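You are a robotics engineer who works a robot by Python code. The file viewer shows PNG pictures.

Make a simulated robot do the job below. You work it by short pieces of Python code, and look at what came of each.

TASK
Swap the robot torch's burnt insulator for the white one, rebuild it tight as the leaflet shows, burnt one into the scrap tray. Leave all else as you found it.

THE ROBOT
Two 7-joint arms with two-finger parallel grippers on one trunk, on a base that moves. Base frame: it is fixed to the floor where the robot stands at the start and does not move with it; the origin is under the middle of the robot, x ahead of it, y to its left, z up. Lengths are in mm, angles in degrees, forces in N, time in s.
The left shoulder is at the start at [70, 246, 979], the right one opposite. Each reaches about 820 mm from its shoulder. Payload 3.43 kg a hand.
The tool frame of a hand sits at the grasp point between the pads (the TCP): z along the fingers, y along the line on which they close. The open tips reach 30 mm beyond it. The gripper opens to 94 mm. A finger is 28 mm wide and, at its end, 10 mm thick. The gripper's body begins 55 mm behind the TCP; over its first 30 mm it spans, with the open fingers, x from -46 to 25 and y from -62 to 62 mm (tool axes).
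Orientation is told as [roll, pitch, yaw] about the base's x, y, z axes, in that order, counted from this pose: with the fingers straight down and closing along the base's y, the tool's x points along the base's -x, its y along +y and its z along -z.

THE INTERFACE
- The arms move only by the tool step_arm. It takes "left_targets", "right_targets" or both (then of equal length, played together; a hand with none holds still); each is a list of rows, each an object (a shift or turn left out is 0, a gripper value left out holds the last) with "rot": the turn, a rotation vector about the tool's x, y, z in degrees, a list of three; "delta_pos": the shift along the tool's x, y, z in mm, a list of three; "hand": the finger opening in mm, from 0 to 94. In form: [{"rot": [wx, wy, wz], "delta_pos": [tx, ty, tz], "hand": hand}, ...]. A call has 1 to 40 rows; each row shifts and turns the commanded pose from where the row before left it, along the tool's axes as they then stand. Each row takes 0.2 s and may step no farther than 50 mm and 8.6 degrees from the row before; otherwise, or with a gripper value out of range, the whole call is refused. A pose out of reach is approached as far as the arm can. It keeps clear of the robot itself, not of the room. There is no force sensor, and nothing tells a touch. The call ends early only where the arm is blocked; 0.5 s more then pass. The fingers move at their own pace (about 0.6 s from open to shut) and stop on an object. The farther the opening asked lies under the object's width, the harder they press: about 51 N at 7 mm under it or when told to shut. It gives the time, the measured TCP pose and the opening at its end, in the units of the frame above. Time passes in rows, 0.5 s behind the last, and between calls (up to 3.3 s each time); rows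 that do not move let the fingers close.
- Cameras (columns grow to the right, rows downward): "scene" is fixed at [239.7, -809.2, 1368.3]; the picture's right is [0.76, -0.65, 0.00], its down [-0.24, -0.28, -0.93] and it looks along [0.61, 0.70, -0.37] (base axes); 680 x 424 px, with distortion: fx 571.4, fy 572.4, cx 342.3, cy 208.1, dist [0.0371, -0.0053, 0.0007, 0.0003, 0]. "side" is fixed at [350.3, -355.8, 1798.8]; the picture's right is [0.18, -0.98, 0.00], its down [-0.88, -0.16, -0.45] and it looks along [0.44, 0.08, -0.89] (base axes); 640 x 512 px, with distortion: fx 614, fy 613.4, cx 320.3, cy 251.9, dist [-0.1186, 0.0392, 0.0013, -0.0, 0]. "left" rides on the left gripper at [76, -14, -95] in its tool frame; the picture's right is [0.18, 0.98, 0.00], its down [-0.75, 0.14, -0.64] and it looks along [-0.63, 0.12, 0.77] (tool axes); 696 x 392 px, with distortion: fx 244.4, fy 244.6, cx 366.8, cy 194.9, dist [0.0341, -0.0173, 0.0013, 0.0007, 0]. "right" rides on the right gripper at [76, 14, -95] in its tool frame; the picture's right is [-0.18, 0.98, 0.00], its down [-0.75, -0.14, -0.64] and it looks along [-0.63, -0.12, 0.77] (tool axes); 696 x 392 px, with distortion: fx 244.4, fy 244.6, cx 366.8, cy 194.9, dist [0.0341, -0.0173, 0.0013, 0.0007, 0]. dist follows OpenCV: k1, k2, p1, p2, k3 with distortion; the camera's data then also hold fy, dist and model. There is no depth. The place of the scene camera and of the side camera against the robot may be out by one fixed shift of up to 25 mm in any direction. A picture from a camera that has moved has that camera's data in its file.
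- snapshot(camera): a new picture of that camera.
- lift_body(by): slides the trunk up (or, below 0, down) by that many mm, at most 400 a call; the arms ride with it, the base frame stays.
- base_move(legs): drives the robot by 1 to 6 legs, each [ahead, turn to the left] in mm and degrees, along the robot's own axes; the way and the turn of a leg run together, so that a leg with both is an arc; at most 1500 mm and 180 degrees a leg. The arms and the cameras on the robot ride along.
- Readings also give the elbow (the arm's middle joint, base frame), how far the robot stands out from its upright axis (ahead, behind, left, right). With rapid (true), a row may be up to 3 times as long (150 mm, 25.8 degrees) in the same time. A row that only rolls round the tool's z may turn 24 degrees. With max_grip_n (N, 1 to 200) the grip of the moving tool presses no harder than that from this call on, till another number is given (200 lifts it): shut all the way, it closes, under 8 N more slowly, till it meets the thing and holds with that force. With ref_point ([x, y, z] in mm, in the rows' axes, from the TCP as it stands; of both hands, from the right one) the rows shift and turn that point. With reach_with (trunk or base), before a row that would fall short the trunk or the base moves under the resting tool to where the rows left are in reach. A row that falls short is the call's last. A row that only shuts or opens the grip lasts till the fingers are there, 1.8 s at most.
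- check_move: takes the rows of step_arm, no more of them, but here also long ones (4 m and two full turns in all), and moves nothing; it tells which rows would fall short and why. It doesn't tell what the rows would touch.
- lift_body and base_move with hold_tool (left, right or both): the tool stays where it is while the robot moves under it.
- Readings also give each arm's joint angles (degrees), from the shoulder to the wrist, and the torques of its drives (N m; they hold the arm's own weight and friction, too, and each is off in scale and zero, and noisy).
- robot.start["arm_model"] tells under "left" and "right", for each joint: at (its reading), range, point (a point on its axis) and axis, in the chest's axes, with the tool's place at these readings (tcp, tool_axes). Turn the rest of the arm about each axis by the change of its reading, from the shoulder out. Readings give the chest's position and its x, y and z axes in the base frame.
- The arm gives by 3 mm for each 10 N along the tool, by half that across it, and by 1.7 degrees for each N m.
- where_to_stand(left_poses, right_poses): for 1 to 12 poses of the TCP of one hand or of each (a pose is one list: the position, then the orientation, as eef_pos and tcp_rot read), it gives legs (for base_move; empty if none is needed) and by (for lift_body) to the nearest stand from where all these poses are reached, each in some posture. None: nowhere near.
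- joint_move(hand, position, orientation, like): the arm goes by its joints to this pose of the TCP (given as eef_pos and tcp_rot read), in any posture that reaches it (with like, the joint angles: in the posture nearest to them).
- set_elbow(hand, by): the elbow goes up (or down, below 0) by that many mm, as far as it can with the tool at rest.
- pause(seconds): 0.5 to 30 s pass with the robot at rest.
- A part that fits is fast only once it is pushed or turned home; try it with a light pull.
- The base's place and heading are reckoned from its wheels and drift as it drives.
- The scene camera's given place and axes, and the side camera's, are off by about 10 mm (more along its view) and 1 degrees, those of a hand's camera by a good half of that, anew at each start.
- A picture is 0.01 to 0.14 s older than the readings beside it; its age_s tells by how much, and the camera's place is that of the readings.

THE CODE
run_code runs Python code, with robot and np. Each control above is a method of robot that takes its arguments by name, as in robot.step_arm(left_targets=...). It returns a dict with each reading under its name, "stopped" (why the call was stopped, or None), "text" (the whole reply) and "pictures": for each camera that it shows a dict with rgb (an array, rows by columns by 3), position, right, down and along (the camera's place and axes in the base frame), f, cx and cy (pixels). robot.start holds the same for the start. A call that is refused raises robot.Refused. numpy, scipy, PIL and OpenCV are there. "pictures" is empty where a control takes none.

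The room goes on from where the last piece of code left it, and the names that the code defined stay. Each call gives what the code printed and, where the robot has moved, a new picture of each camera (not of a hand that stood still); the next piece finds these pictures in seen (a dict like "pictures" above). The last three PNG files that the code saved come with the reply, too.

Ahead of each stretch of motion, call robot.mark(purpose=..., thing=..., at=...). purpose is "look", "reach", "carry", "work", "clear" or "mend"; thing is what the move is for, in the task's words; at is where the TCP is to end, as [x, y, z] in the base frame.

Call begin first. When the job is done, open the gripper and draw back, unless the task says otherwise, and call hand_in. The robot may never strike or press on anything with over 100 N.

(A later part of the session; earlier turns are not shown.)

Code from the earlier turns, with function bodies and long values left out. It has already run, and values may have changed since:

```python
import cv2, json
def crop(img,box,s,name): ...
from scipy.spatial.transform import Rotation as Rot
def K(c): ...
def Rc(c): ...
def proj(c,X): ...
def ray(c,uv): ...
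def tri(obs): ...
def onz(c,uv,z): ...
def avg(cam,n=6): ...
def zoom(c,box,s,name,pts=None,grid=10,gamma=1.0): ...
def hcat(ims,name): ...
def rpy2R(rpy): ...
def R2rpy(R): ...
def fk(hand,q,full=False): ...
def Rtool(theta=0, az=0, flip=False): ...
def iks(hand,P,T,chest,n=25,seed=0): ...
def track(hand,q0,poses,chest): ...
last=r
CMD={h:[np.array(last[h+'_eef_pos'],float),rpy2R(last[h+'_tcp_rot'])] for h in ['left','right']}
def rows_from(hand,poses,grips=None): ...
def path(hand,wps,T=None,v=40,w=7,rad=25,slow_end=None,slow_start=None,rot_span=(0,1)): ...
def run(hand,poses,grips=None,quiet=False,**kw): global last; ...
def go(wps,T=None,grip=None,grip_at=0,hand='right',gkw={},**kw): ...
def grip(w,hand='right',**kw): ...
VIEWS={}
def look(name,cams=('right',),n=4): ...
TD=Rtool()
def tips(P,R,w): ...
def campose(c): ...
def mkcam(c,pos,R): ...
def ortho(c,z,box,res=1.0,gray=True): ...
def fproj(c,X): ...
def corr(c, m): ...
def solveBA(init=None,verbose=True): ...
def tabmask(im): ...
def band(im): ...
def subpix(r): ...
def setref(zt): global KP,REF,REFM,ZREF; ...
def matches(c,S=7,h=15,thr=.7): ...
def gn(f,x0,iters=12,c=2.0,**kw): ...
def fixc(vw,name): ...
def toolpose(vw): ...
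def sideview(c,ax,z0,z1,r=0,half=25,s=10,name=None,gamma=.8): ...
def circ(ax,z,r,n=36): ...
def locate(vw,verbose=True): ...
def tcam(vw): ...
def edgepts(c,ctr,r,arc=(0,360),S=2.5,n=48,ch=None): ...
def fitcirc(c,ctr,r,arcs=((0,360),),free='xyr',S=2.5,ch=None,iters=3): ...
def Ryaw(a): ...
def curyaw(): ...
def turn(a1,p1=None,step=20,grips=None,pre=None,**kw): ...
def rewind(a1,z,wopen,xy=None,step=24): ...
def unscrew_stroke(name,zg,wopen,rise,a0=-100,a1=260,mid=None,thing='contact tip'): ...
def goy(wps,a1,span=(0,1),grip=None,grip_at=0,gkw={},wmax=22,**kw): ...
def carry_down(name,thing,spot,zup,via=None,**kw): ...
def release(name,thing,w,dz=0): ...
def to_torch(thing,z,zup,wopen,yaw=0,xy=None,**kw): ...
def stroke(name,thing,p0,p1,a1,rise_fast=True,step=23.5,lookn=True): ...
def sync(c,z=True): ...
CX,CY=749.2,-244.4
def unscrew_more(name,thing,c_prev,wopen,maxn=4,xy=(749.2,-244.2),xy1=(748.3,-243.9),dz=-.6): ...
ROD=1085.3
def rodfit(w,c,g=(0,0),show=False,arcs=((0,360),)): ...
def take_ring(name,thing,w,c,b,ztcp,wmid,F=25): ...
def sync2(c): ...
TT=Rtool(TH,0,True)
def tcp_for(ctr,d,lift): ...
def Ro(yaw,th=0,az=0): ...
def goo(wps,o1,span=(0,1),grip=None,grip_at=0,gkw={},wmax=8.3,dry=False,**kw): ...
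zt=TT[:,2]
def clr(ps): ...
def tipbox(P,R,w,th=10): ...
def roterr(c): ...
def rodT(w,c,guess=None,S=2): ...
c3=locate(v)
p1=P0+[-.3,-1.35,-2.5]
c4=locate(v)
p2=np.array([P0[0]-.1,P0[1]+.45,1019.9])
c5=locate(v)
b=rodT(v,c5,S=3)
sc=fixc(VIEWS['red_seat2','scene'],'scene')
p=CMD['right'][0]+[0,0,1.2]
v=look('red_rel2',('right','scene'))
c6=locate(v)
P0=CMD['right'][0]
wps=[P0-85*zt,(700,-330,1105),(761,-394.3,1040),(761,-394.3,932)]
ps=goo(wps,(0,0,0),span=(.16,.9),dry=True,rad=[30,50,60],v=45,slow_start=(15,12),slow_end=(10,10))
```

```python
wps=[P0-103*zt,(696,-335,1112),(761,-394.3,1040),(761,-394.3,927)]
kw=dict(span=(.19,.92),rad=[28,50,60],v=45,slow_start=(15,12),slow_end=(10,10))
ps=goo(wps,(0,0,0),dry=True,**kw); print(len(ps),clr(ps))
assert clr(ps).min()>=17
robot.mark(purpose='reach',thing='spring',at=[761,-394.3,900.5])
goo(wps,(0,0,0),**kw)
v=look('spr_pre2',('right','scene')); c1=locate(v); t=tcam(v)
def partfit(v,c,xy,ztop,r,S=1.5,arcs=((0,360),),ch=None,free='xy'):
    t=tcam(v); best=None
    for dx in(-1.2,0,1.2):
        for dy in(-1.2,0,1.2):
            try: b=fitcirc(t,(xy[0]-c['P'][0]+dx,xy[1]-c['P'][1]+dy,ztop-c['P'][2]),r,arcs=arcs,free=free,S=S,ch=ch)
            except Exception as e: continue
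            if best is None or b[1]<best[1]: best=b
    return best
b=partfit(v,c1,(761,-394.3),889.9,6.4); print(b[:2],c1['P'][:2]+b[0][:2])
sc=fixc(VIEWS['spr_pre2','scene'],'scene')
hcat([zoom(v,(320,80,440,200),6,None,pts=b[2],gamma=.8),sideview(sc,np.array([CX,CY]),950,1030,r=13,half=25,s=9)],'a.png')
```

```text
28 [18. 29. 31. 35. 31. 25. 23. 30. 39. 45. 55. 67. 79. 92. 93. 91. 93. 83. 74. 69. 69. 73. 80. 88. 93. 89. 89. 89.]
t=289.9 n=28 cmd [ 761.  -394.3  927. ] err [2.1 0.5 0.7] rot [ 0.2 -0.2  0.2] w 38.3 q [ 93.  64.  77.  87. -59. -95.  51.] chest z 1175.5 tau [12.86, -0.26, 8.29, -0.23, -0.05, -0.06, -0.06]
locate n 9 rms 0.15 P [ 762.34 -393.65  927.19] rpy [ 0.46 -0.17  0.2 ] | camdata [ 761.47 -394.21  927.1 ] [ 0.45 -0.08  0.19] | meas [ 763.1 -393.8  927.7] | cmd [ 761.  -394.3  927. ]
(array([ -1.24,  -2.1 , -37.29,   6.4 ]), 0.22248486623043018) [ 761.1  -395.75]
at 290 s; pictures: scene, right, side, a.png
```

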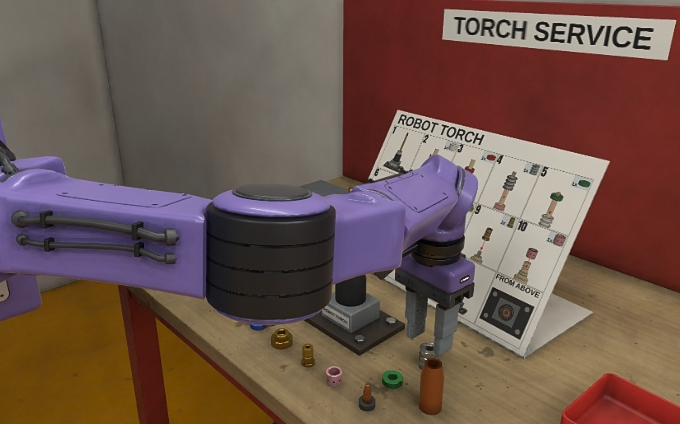

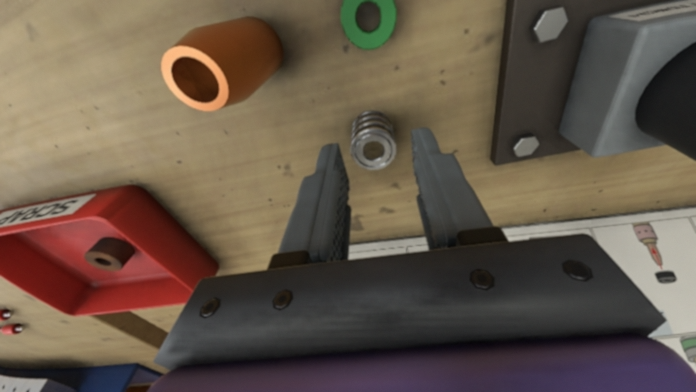

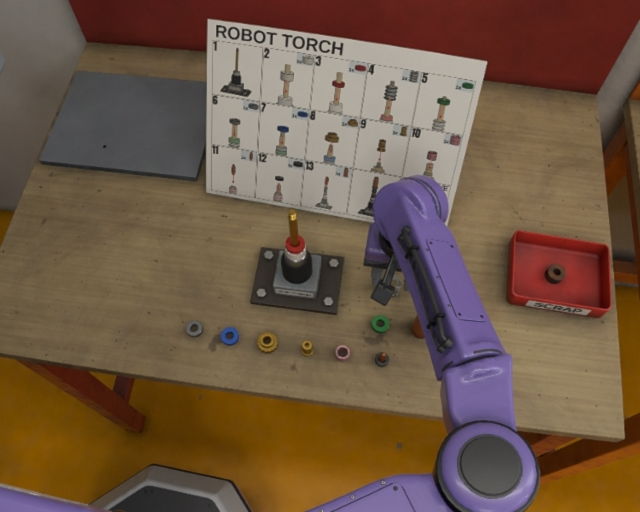

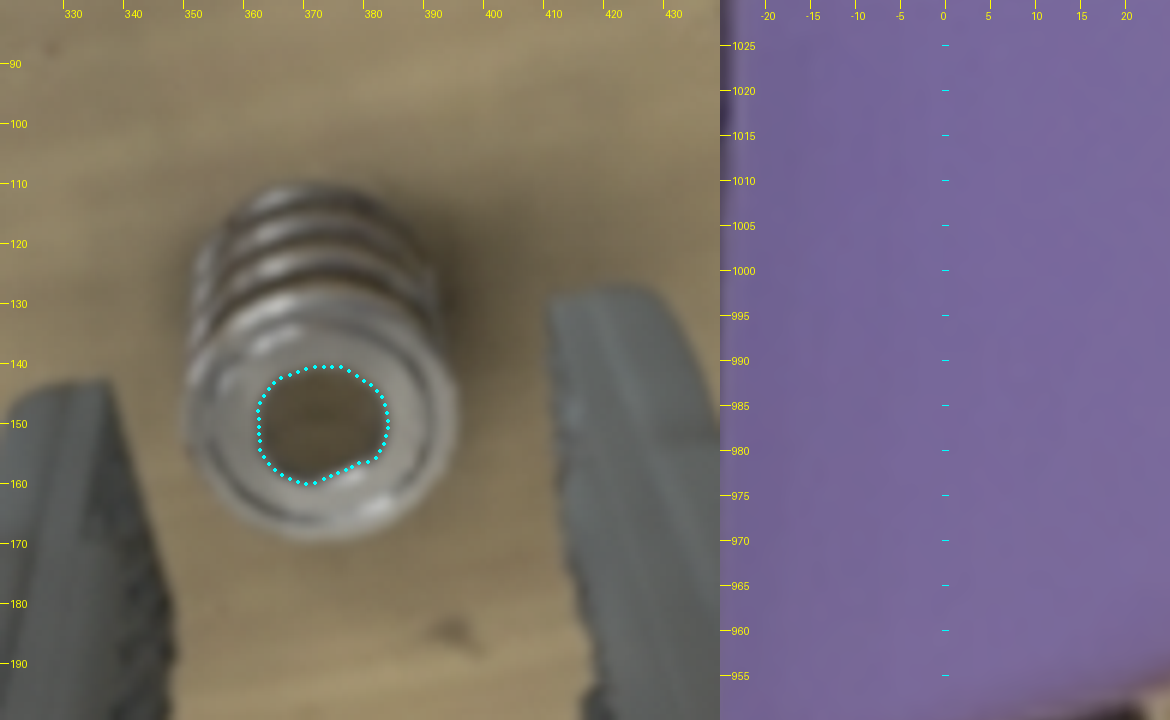

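```python
def pick(name,thing,c,d,z,F,wmid=None,vv=16):
    sync(c); P0=CMD['right'][0].copy(); p=np.array([P0[0]+d[0],P0[1]+d[1],z])
    robot.mark(purpose='reach',thing=thing,at=[float(a) for a in p])
    h=P0[2]-z
    ps=path('right',[(p[0],p[1],P0[2]-h*.35),p],rad=4,slow_end=(6,5),v=vv)
    run('right',ps+[ps[-1]]*2,[None]*len(ps)+[wmid,0],max_grip_n=F)
    v=look(name+'_grip2',('right','scene')); return v,locate(v)
v,c2=pick('spr','spring',c1,(-1.0,-1.5),901.3,25)
b=partfit(v,c2,c2['P'][:2],889.9,6.4); print(b[:2],c2['P'][:2]+b[0][:2])
v0=VIEWS['spr_grip','right']; c0=locate(v0); b0=partfit(v0,c0,c0['P'][:2],1027,6.4); print(b0[:2])
hcat([zoom(v,(320,110,440,230),6,None,pts=b[2],gamma=.8),zoom(v0,(320,110,440,230),6,None,pts=b0[2],gamma=.8)],'a.png')
```

```text
sync [1.34 0.65 0.19]
t=291.6 n=5 cmd [ 761.34 -395.15  901.3 ] err [ 0.46 -1.45  0.7 ] rot [ 0.2 -0.2  0.2] w 27.0 q [ 91.  63.  75.  86. -61. -91.  49.] chest z 1175.5 tau [12.86, -0.23, 8.15, -0.38, 0.05, -0.18, -0.05]
locate n 2 rms None P [ 760.36 -395.14  902.75] rpy [ 0.5  -0.12  0.25] | camdata [ 760.36 -395.14  902.75] [ 0.5  -0.12  0.25] | meas [ 761.8 -396.6  902. ] | cmd [ 761.34 -395.15  901.3 ]
(array([  1.33,   0.15, -12.85,   6.4 ]), 0.1533729675190676) [ 761.69 -394.99]
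locate n 25 rms 0.12 P [ 748.78 -244.19 1037.95] rpy [ 0.1   0.08 -0.09] | camdata [ 747.98 -245.31 1039.27] [0.03 0.02 0.03] | meas [ 749.7 -244.4 1040.2] | cmd [ 749.2 -244.4 1038. ]
(array([ -0.03,   0.03, -10.95,   6.4 ]), 0.11372982896944706)
at 292 s; pictures: scene, right, side, a.png
```

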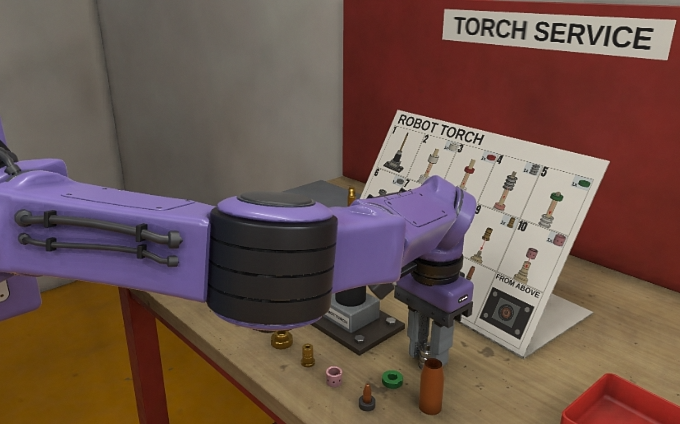

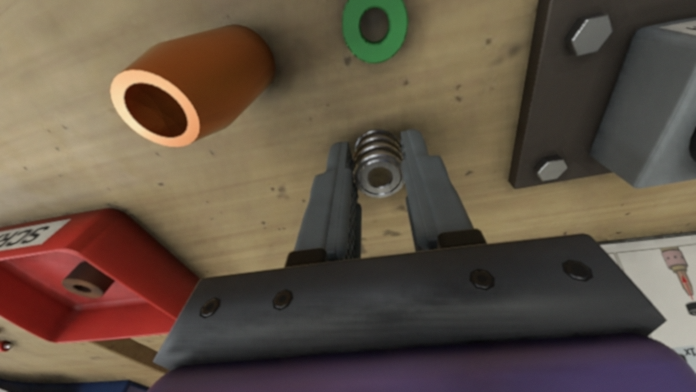

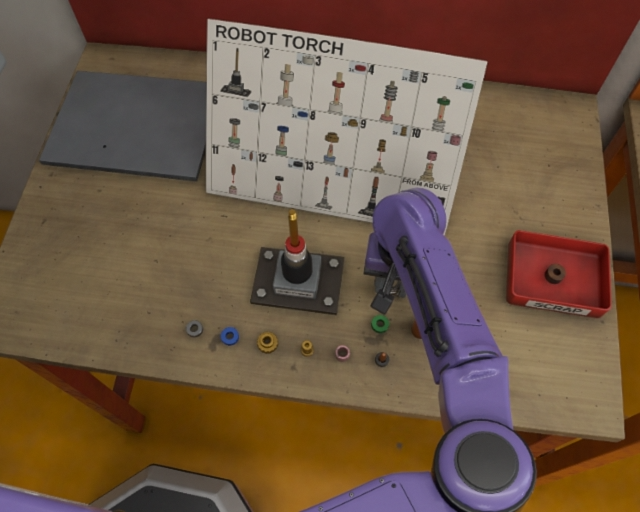

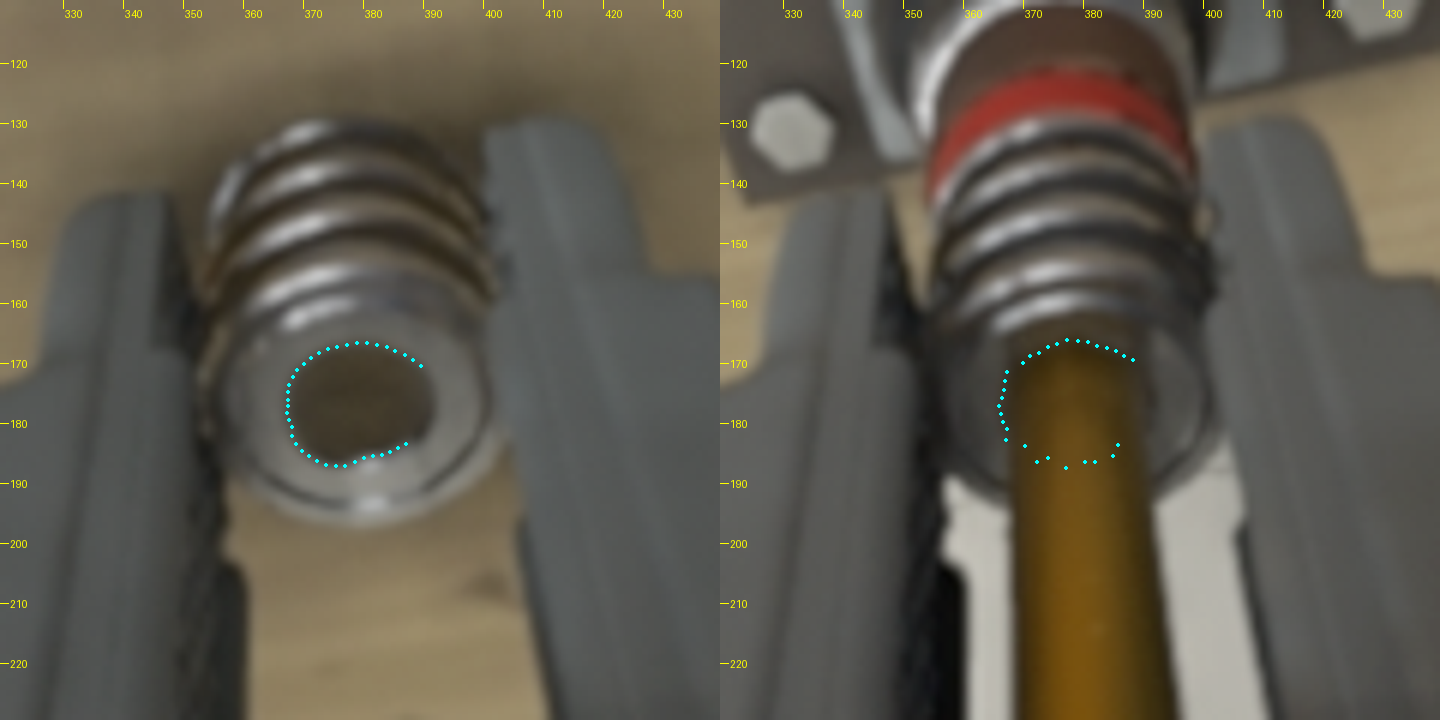

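```python
def syncR(c=None,wl=.5):
    Rm=rpy2R(last['right_tcp_rot']); e=Rot.from_matrix(Rm@CMD['right'][1].T).as_rotvec()
    if c is not None: e=(1-wl)*e+wl*np.radians(roterr(c))
    CMD['right'][1]=Rot.from_rotvec(e).as_matrix()@CMD['right'][1]; print('syncR',np.degrees(e))
syncR(c2,.3)
CMD['right'][0]=np.array([760.9,-395.7,901.3])
def over(name,thing,G,off,zseat,ztop=ROD,gap=6,up=14):
    P0=CMD['right'][0]; tx,ty=CX-off[0],CY-off[1]; z=ztop+gap+G
    robot.mark(purpose='carry',thing=thing,at=[float(tx),float(ty),float(zseat)])
    far=np.hypot(tx-P0[0],ty-P0[1])
    ps=path('right',[(P0[0],P0[1],z+up-6),(tx,ty,z+up),(tx,ty,z)],T=TD,rad=[min(90,far*.55),up],v=45,slow_start=(12,10),slow_end=(10,8),rot_span=(.1,.8))
    print('clr',clr(ps)); run('right',ps)
    v=look(name+'_over2',('right','scene')); return v,locate(v)
v,c3=over('spr','spring',41.3,(0.2,.2),1038.3)
sc=fixc(VIEWS['spr_over2','scene'],'scene')
pts=np.r_[fproj(c3,circ((CX,CY),ROD,4.2)),fproj(c3,circ((CX,CY),1071,5.65)),fproj(c3,circ((CX,CY),997,13.7))]
hcat([zoom(v,(320,50,440,210),6,None,pts=pts,gamma=.8),sideview(sc,np.array([CX,CY]),1040,1140,r=0,half=25,s=9)],'a.png')
```

```text
syncR [ 0.29 -0.18  0.21]
clr [ 91.  91.  91.  91.  91.  98. 110.  81.  46.  32.  39.  40.  38.]
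t=294.9 n=13 cmd [ 749.  -244.6 1132.6] err [ 2.9  1.5 -0.6] rot [-0.2 -0.   0.2] w 26.6 q [ 117.   48.   78.   91.  -31. -121.   84.] chest z 1176.6 tau [14.09, -1.46, 8.1, -1.63, -0.05, -0.05, 0.02]
locate n 34 rms 0.13 P [ 749.87 -242.47 1131.88] rpy [0.1  0.02 0.17] | camdata [ 748.76 -242.94 1131.52] [0.11 0.04 0.14] | meas [ 751.9 -243.1 1132. ] | cmd [ 749.  -244.6 1132.6]
at 295 s; pictures: scene, right, side, a.png
```

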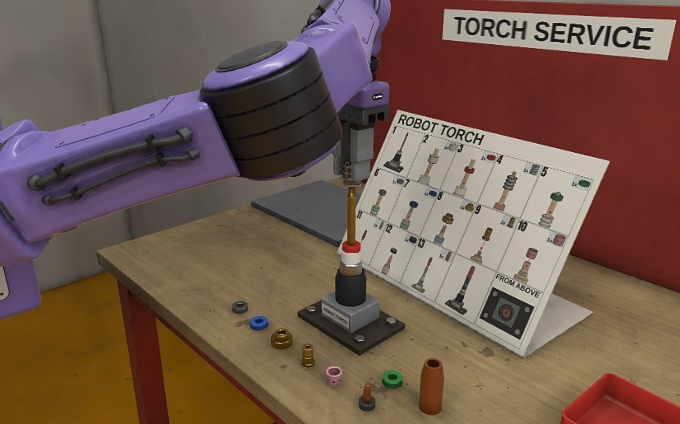

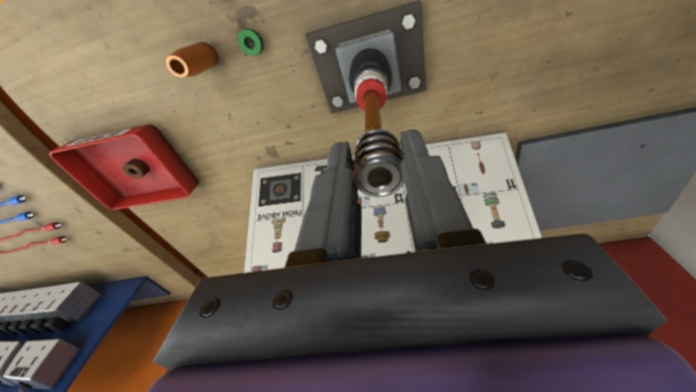

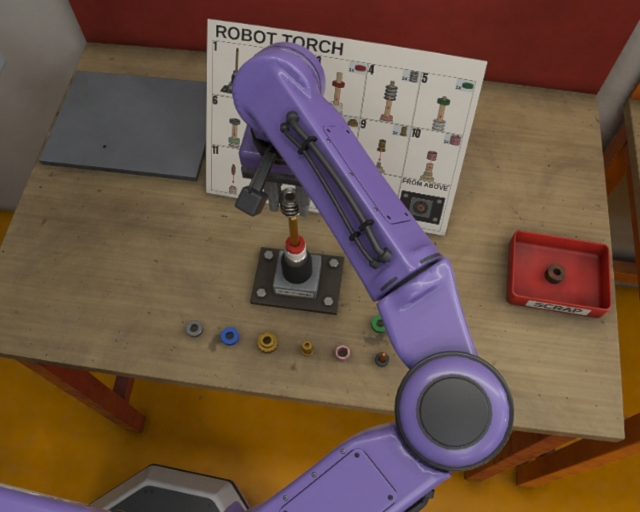

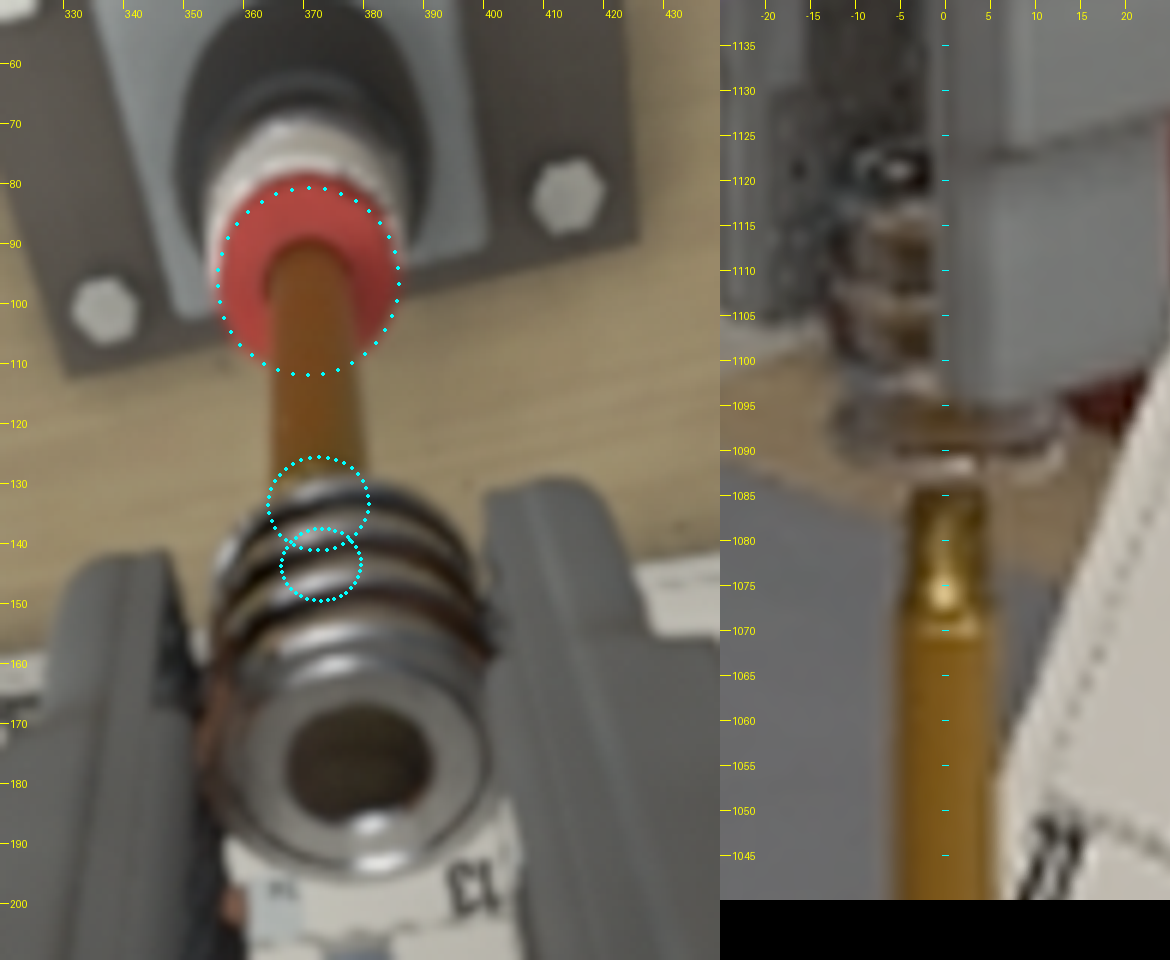

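```python
def enter(name,c,tgt,z,k=.75,steps=(2,3.5,6,9)):
    sync(c); P0=CMD['right'][0].copy(); d=np.array(tgt)-P0[:2]; p=P0[:2]+d*k; R=CMD['right'][1]
    zs=[P0[2]-s for s in steps if P0[2]-s>z+1]+[z]
    run('right',[(np.r_[p,zz],R) for zz in zs])
    v=look(name+'_in2',('right','scene')); c=locate(v); print('off',c['P'][:2]-tgt); return v,c
v,c4=enter('spr',c3,(748.9,-244.6),1117.5)
sc=fixc(VIEWS['spr_in2','scene'],'scene')
pts=np.r_[fproj(c4,circ((CX,CY),997,13.7))]
hcat([zoom(v,(320,50,440,210),6,None,pts=pts,gamma=.8),sideview(sc,np.array([CX,CY]),1040,1140,r=0,half=25,s=9)],'a.png')
```

```text
sync [ 0.87  2.13 -0.72]
t=296.3 n=5 cmd [ 749.14 -244.07 1117.5 ] err [-0.14 -1.73  1.  ] rot [-0.2 -0.   0.2] w 26.6 q [ 116.   49.   78.   93.  -33. -119.   83.] chest z 1176.6 tau [13.75, -1.32, 8.28, -1.51, -0.05, -0.04, -0.05]
locate n 33 rms 0.13 P [ 749.16 -244.4  1118.79] rpy [0.06 0.09 0.16] | camdata [ 748.57 -244.8  1118.28] [0.22 0.05 0.25] | meas [ 749.  -245.8 1118.5] | cmd [ 749.14 -244.07 1117.5 ]
off [0.26 0.2 ]
at 296 s; pictures: scene, right, side, a.png
```

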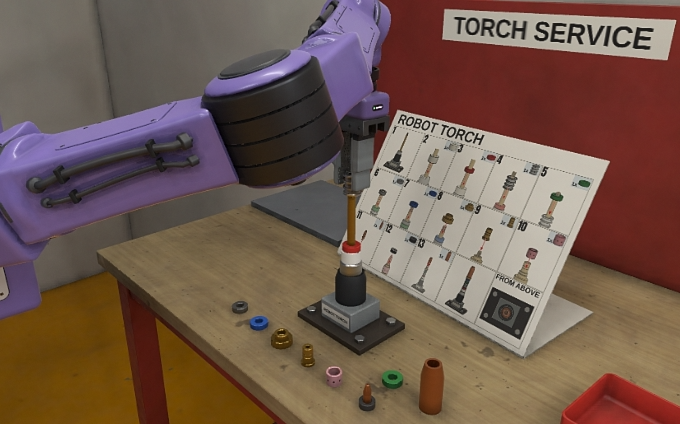

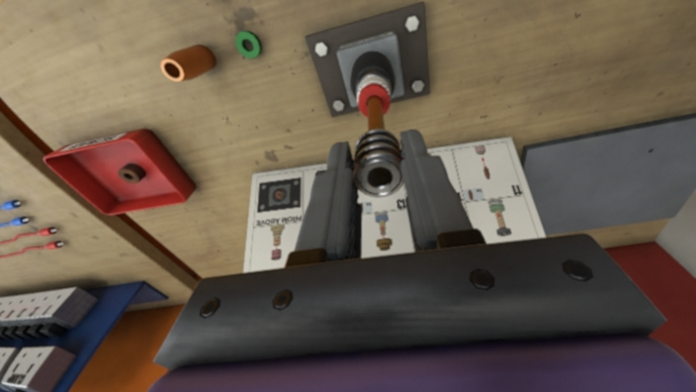

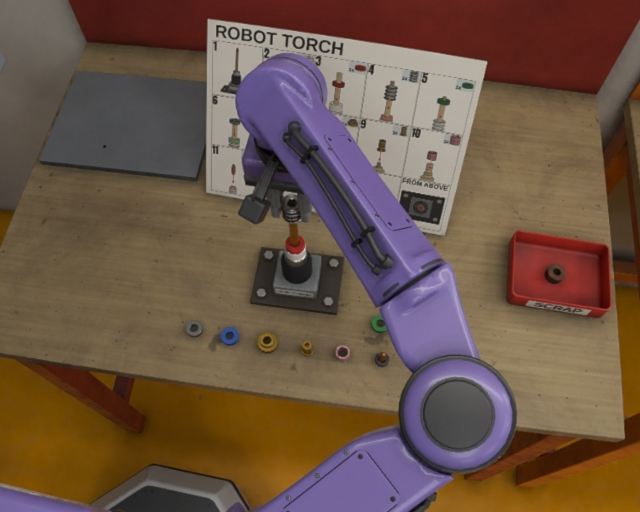

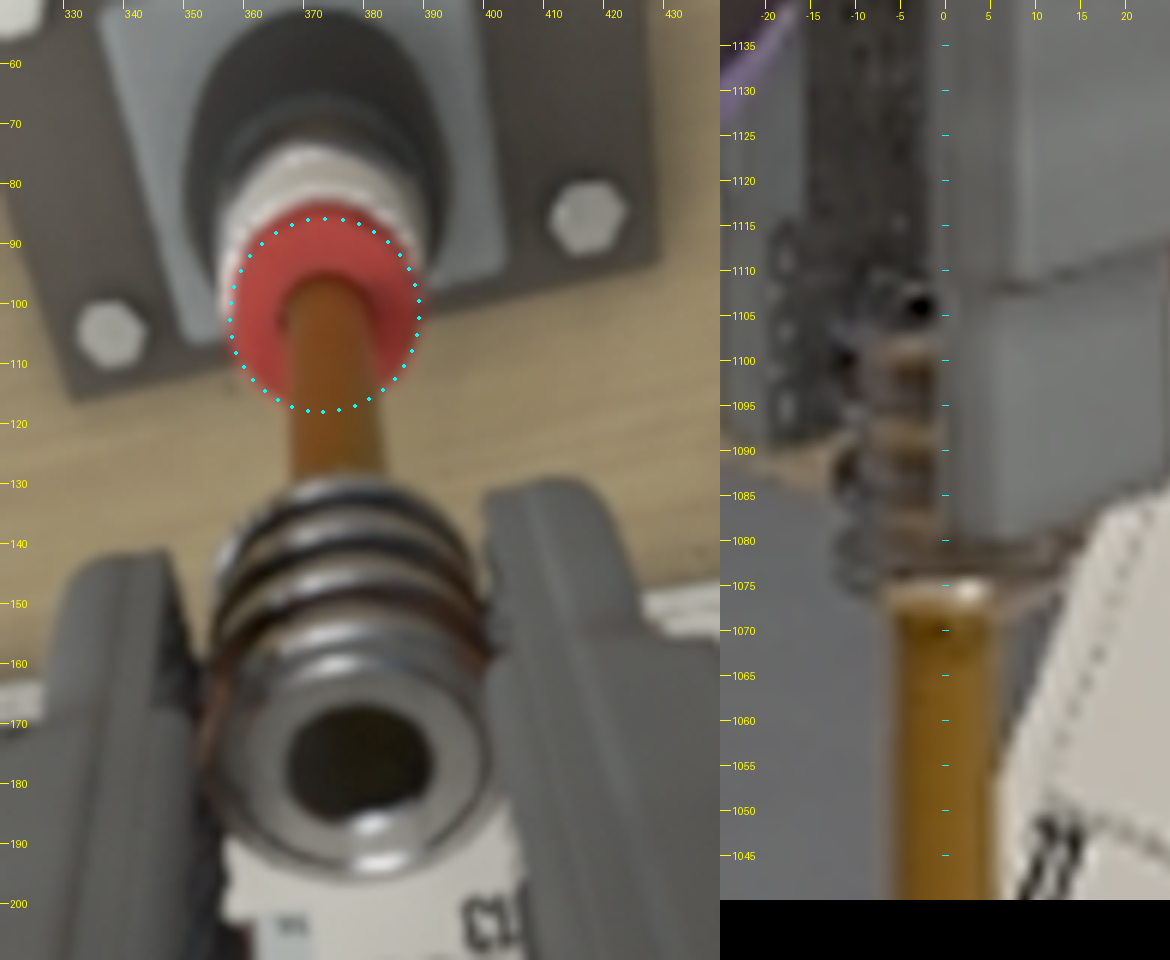

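```python
def inhand_same(v,v0,box=(352,150,404,200)):
    a=cv2.cvtColor(v['rgb'],cv2.COLOR_RGB2GRAY).astype(np.float32); b=cv2.cvtColor(v0['rgb'],cv2.COLOR_RGB2GRAY).astype(np.float32)
    T=b[box[1]:box[3],box[0]:box[2]]; S=a[box[1]-10:box[3]+10,box[0]-10:box[2]+10]
    m=cv2.matchTemplate(S,T,cv2.TM_CCOEFF_NORMED); j,i=np.unravel_index(m.argmax(),m.shape); return i-10,j-10,round(float(m.max()),2)
def slide(name,c,tgt,zmid,zseat,box=(352,128,404,165),press=1.0):
    v0=VIEWS[name+'_in2','right']
    sync(c); P0=CMD['right'][0].copy(); p=P0[:2]+.6*(np.array(tgt)-P0[:2])
    if zmid is not None:
        go([np.r_[p,zmid]],v=5)
        v=look(name+'_mid2'); c=locate(v); s=inhand_same(v,v0,box); print('shift',s,'lag',c['P'][2]-zmid,'off',c['P'][:2]-tgt)
        if abs(s[1])>1 or c['P'][2]-zmid>2.2: print('CAUGHT?'); return v,c
        sync(c); P0=CMD['right'][0].copy(); p=P0[:2]+.6*(np.array(tgt)-P0[:2])
    go([np.r_[p,zseat-press]],v=16,slow_end=(6,4))
    v=look(name+'_seat2',('right','scene')); c=locate(v); print('shift',inhand_same(v,v0,box),'lag',c['P'][2]-zseat+press,'off',c['P'][:2]-tgt)
    return v,c
v,c5=slide('spr',c4,(748.9,-244.6),1104,1038.2)
hcat([zoom(v,(320,100,440,230),6,None,gamma=.8),zoom(VIEWS['spr_grip','right'],(320,100,440,230),6,None,gamma=.8)],'a.png')
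```

```text
sync [ 0.02 -0.33  1.29]
t=297.6 n=3 cmd [ 749.   -244.52 1104.  ] err [-0.    0.22 -0.3 ] rot [-0.1 -0.   0.1] w 26.6 q [ 113.   50.   79.   94.  -35. -118.   83.] chest z 1176.3 tau [13.64, -1.08, 8.29, -1.43, -0.15, -0.08, -0.04]
locate n 32 rms 0.16 P [ 748.59 -244.23 1103.46] rpy [0.14 0.11 0.12] | camdata [ 749.04 -244.51 1103.27] [0.22 0.06 0.18] | meas [ 749.  -244.3 1103.7] | cmd [ 749.   -244.52 1104.  ]
shift (np.int64(0), np.int64(0), 0.99) lag -0.5418720129612211 off [-0.31  0.37]
sync [-0.42  0.29 -0.54]
t=299.2 n=6 cmd [ 748.77 -244.45 1037.2 ] err [ 0.93 -1.25  1.5 ] rot [ 0.2 -0.1 -0.3] w 26.6 q [ 105.   52.   79.   98.  -46. -109.   80.] chest z 1179.0 tau [12.25, 0.13, 7.11, -0.75, -0.19, -0.47, -0.05]
locate n 25 rms 0.13 P [ 747.79 -244.79 1038.44] rpy [ 0.23  0.04 -0.32] | camdata [ 747.96 -245.16 1038.9 ] [ 0.45 -0.08 -0.3 ] | meas [ 749.7 -245.7 1038.7] | cmd [ 748.77 -244.45 1037.2 ]
shift (np.int64(0), np.int64(0), 0.87) lag 1.2355326738202166 off [-1.11 -0.19]
at 299 s; pictures: scene, right, side, a.png
```

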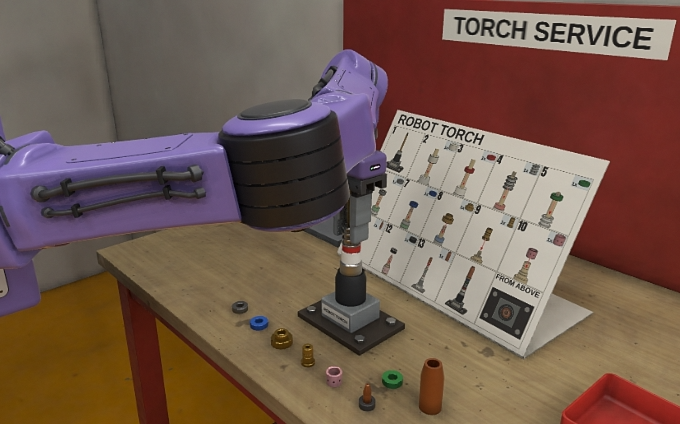

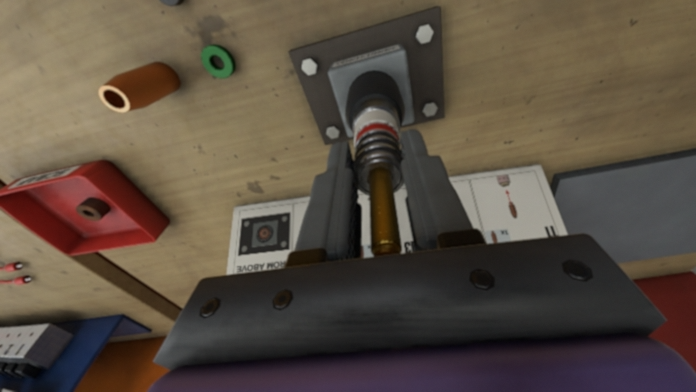

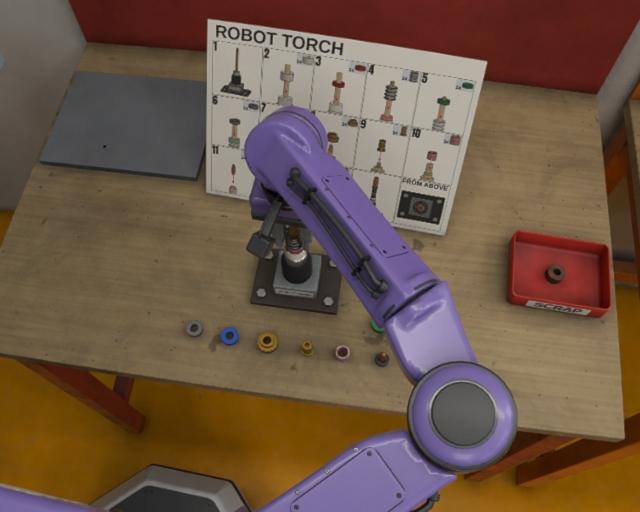

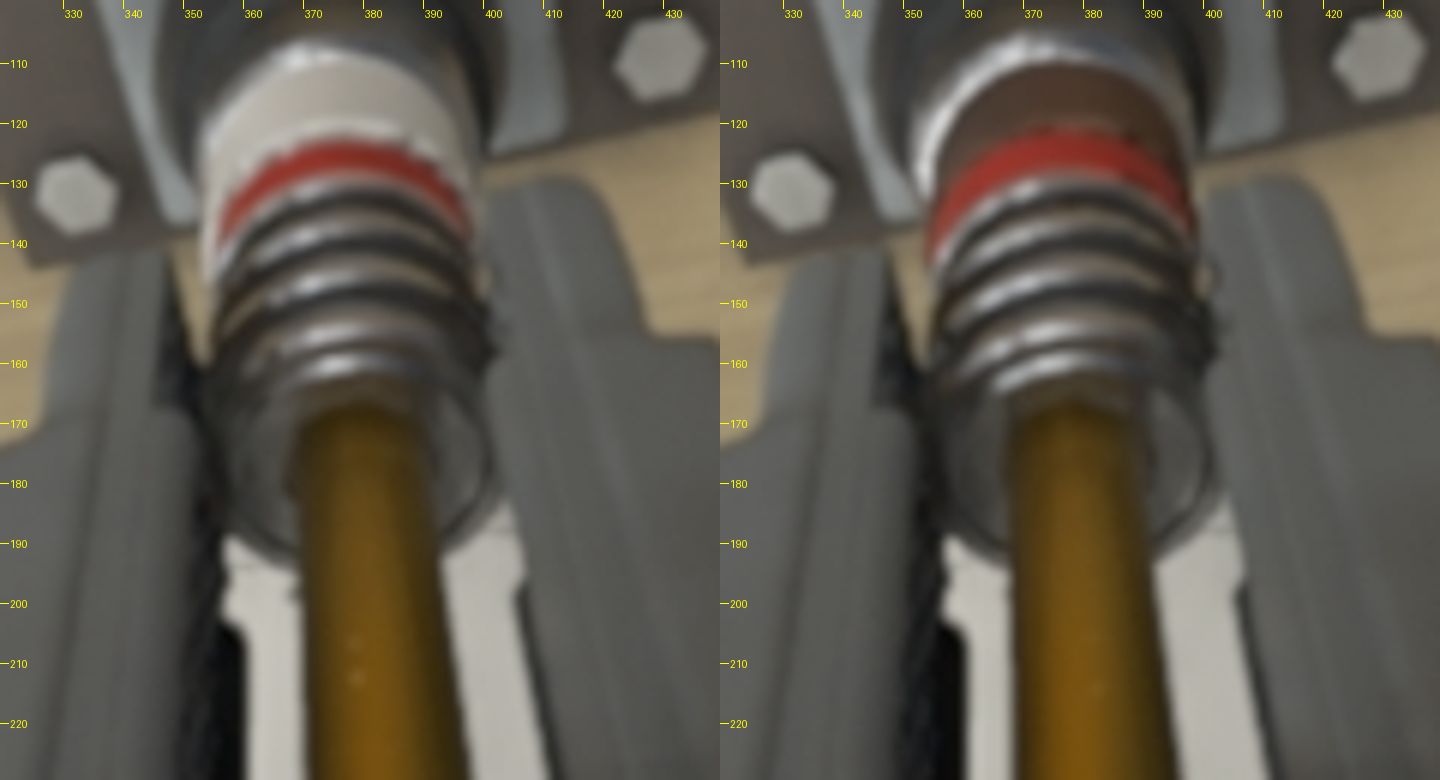

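```python
def letgo(name,thing,w,dz=1.0):
    p=CMD['right'][0]+[0,0,dz]; robot.mark(purpose='clear',thing=thing,at=[float(a) for a in p])
    run('right',[(p,CMD['right'][1])]*2,[w,None])
    v=look(name+'_rel2',('right','scene')); c=locate(v); sync(c); syncR(c); return v,c
def fetch(name,thing,xy,zg,hover,wps,rad,w=None,dry=False,grip_at=.5):
    ps=path('right',wps+[(xy[0],xy[1],zg+hover)],T=TD,rad=rad,v=45,slow_start=(10,10),slow_end=(8,10),rot_span=(.15,.8))
    print('clr',clr(ps))
    if dry: print(np.round([p for p,_ in ps])); return
    robot.mark(purpose='reach',thing=thing,at=[float(xy[0]),float(xy[1]),float(zg)])
    g=[None]*len(ps); g[int(len(ps)*grip_at)]=w
    run('right',ps,g)
    v=look(name+'_pre2',('right','scene')); return v,locate(v)
v,c6=letgo('spr','spring',38)
P0=CMD['right'][0]
fetch('grn','green ring',(699,-386.8),891.7,18,[(P0[0],P0[1],1056),(694,-245,1066),(699,-386.8,1045)],[14,26,80],dry=True)
```

```text
t=300.3 n=2 cmd [ 748.77 -244.45 1038.2 ] err [-0.87 -1.65  0.6 ] rot [-0.3  0.2 -0.3] w 38.0 q [ 105.   52.   79.   97.  -46. -109.   80.] chest z 1179.8 tau [14.29, -1.52, 8.51, -0.95, 0.04, -0.13, -0.02]
locate n 27 rms 0.19 P [ 747.89 -245.05 1037.83] rpy [-0.17  0.31 -0.35] | camdata [ 747.3  -245.68 1037.07] [-0.1   0.2  -0.32] | meas [ 747.9 -246.1 1038.8] | cmd [ 748.77 -244.45 1038.2 ]
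sync [-0.89 -0.6  -0.37]
syncR [-0.23  0.25 -0.33]
clr [31. 30. 33. 40. 28. 53. 76. 81. 81. 81. 81.]
[[ 747. -245. 1046.]
 [ 739. -245. 1057.]
 [ 712. -246. 1063.]
 [ 695. -277. 1061.]
 [ 697. -319. 1055.]
 [ 698. -359. 1039.]
 [ 699. -383. 1004.]
 [ 699. -387.  964.]
 [ 699. -387.  935.]
 [ 699. -387.  918.]
 [ 699. -387.  910.]]
at 300 s; pictures: scene, right, side
```

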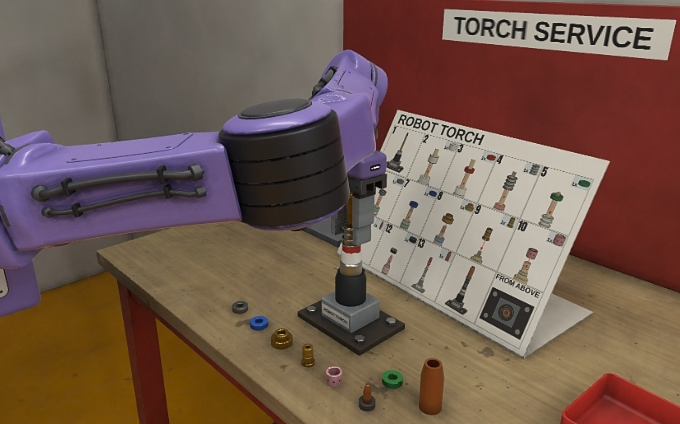

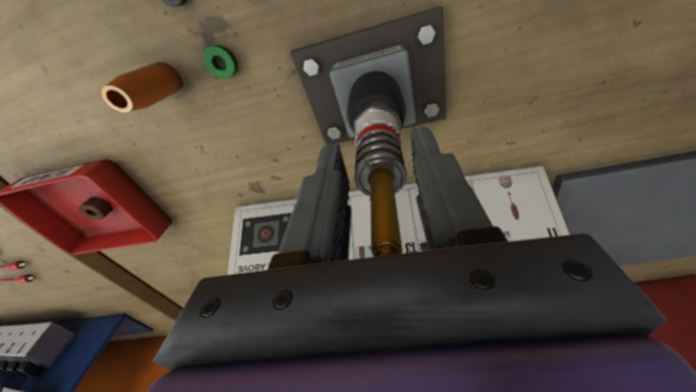

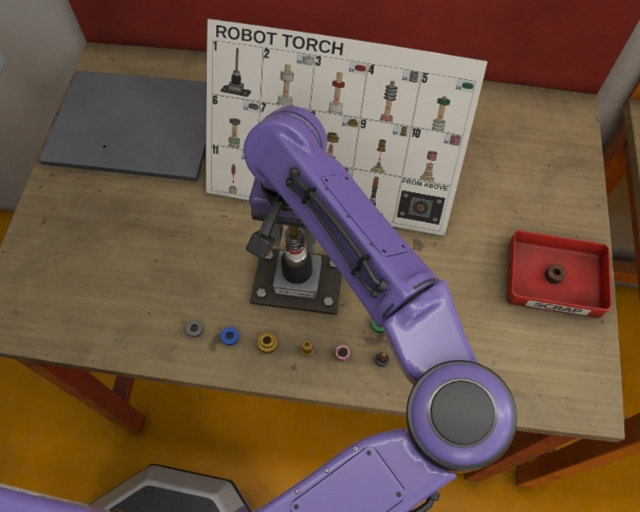

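```python
v,c1=fetch('grn','green ring',(699,-386.8),891.7,16,[(P0[0],P0[1],1056),(692,-245,1066),(699,-386.8,1045)],[14,24,80])
b=partfit(v,c1,(699,-386.8),868.9,6.35,ch=[-1,1,-.3]); print(b[:2],c1['P'][:2]+b[0][:2])
b2=partfit(v,c1,(699,-386.8),868.9,13.75,ch=[-1,1,-.3],arcs=((-80,80),)); print(b2[:2],c1['P'][:2]+b2[0][:2])
zoom(v,(320,80,440,200),7,'a.png',pts=np.r_[b[2],b2[2]],gamma=.8)
```

```text
clr [31. 30. 32. 42. 28. 53. 76. 81. 81. 81. 81.]
t=302.9 n=11 cmd [ 699.  -386.8  907.7] err [ 2.3 -1.7  1.5] rot [ 0.1  0.  -0. ] w 38.0 q [ 94.  74.  72. 103. -64. -92.  56.] chest z 1177.7 tau [10.32, -0.76, 8.16, 0.49, -0.06, -0.09, -0.04]
locate n 5 rms 0.29 P [ 699.05 -387.1   910.17] rpy [0.37 0.44 0.18] | camdata [ 700.55 -387.69  908.88] [0.27 0.04 0.04] | meas [ 701.3 -388.5  909.2] | cmd [ 699.  -386.8  907.7]
(array([ -0.63,  -0.01, -41.27,   6.35]), 0.20523423884658687) [ 698.42 -387.11]
(array([ -1.77,  -2.37, -41.27,  13.75]), 0.1320886409867894) [ 697.28 -389.47]
at 303 s; pictures: scene, right, side, a.png
```

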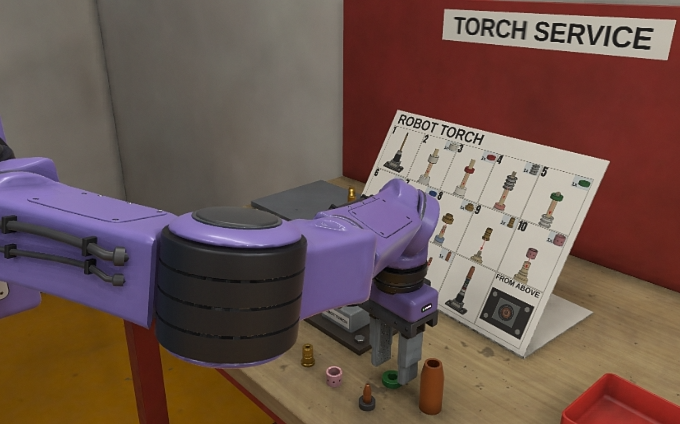

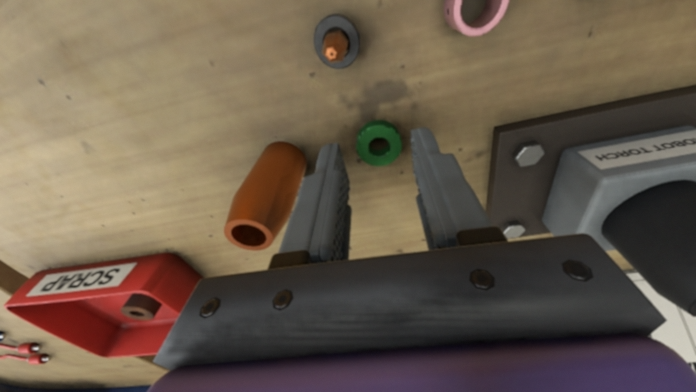

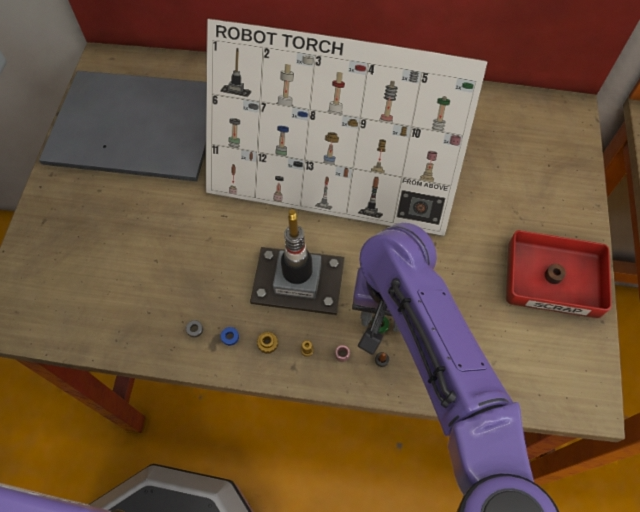

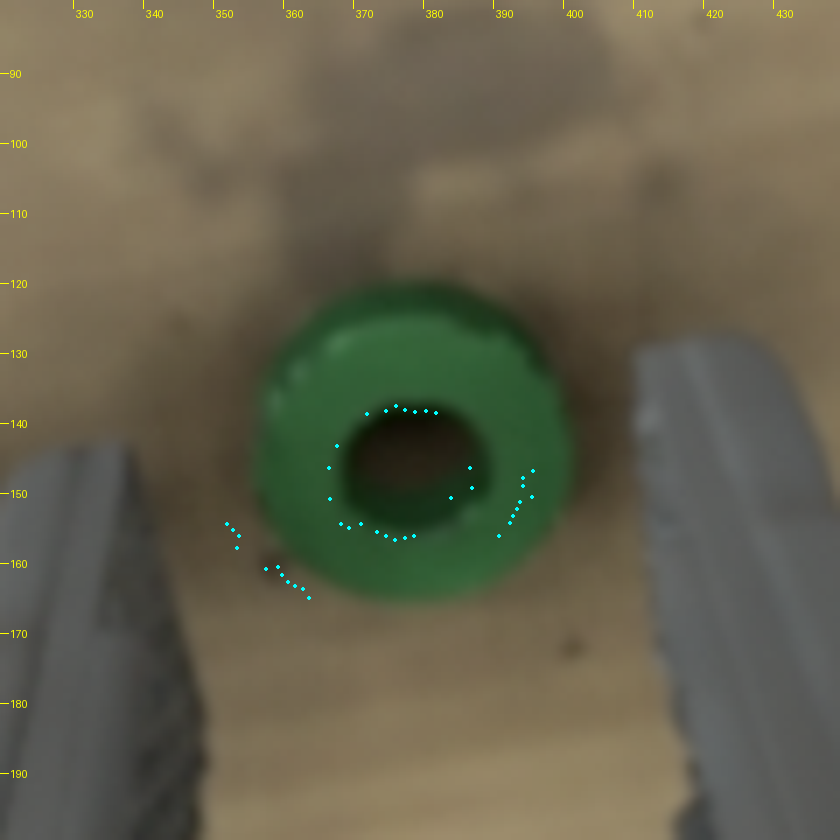

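```python
t=tcam(v)
for zz in (909.2,910.2): print(onz(t,(378.8,146.0),868.9-zz))
b=fitcirc(t,onz(t,(378.8,146.0),868.9-909.3),6.35,free='xyr',S=1.2,ch=[0,1,0]); print(b[:2])
zoom(v,(320,80,440,200),7,'a.png',pts=np.r_[b[2],fproj(t,circ(b[0][:2],b[0][2],13.75)),fproj(t,circ(b[0][:2],b[0][2]-9,13.75))[12:25]],gamma=.8)
```

```text
[ -1.82   1.6  -40.3 ]
[ -1.28   1.56 -41.3 ]
(array([ -1.4 ,   1.51, -40.4 ,   6.37]), 0.12386602474019437)
at 303 s; pictures: a.png
```

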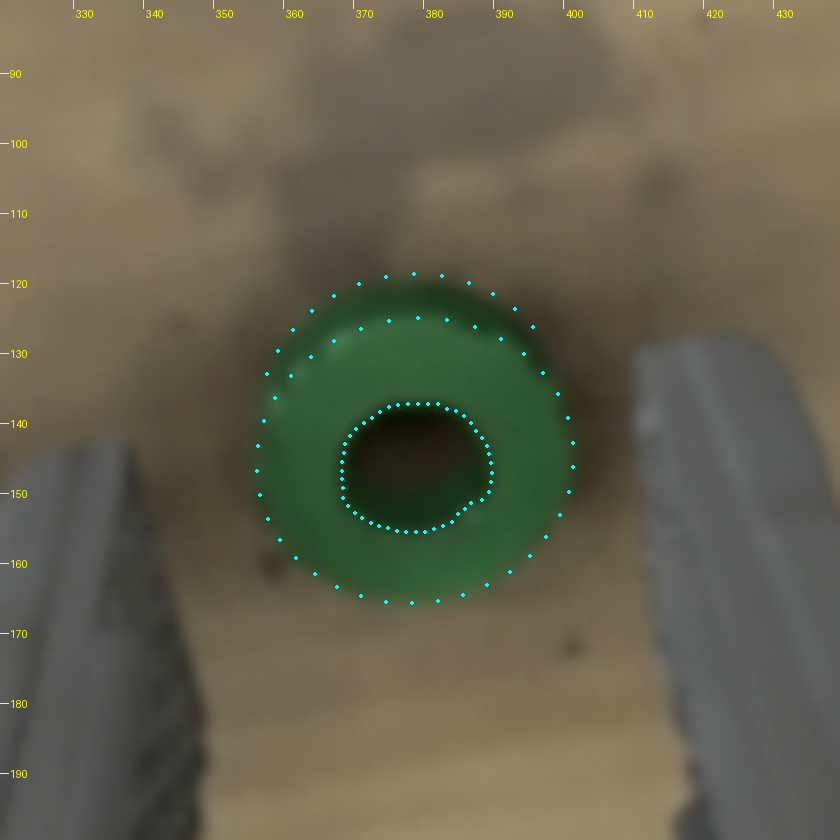

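```python
c1['P'][2]=909.2
v,c2=pick('grn','green ring',c1,(-1.1,1.2),891.6,25)
def holefit(v,ztop,r=6.35,g=(0,0),ch=(1,1,1),free='xy',S=1.5):
    t=tcam(v); best=None
    for dx in(-1.2,0,1.2):
        for dy in(-1.2,0,1.2):
            try:
                b=fitcirc(t,(g[0]+dx,g[1]+dy,ztop),r,free=free,S=S,ch=list(ch))
                sc_=b[1]*(48/len(b[2]))**3
            except Exception as e: continue
            if best is None or sc_<best[0]: best=(sc_,b)
    return best[1]
b=holefit(v,868.9-891.8,ch=(0,1,0)); print(b[:2])
v0=VIEWS['grn_grip','right']; c0=locate(v0)
hcat([zoom(v,(320,110,440,230),6,None,pts=b[2],gamma=.8),zoom(v0,(320,110,440,230),6,None,gamma=.8)],'a.png')
```

```text
sync [ 0.05 -0.3   1.5 ]
t=305.3 n=5 cmd [ 697.95 -385.9   891.6 ] err [ 1.85 -0.9   0.  ] rot [ 0.1  0.  -0. ] w 26.8 q [ 93.  73.  71. 102. -67. -88.  55.] chest z 1177.7 tau [10.6, 0.28, 8.13, 0.61, 0.02, -0.1, 0.01]
locate n 2 rms None P [ 698.92 -386.77  891.72] rpy [0.3  0.   0.09] | camdata [ 698.92 -386.77  891.72] [0.3  0.   0.09] | meas [ 699.8 -386.8  891.6] | cmd [ 697.95 -385.9   891.6 ]
(array([  0.1 ,   0.2 , -22.9 ,   6.35]), 0.12549938006109773)
locate n 30 rms 0.14 P [ 748.87 -244.25 1057.73] rpy [ 0.15 -0.08 -0.09] | camdata [ 749.43 -245.12 1057.8 ] [ 0.22 -0.27 -0.06] | meas [ 750.1 -245.4 1058.7] | cmd [ 749.2 -244.4 1059. ]
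at 305 s; pictures: scene, right, side, a.png
```

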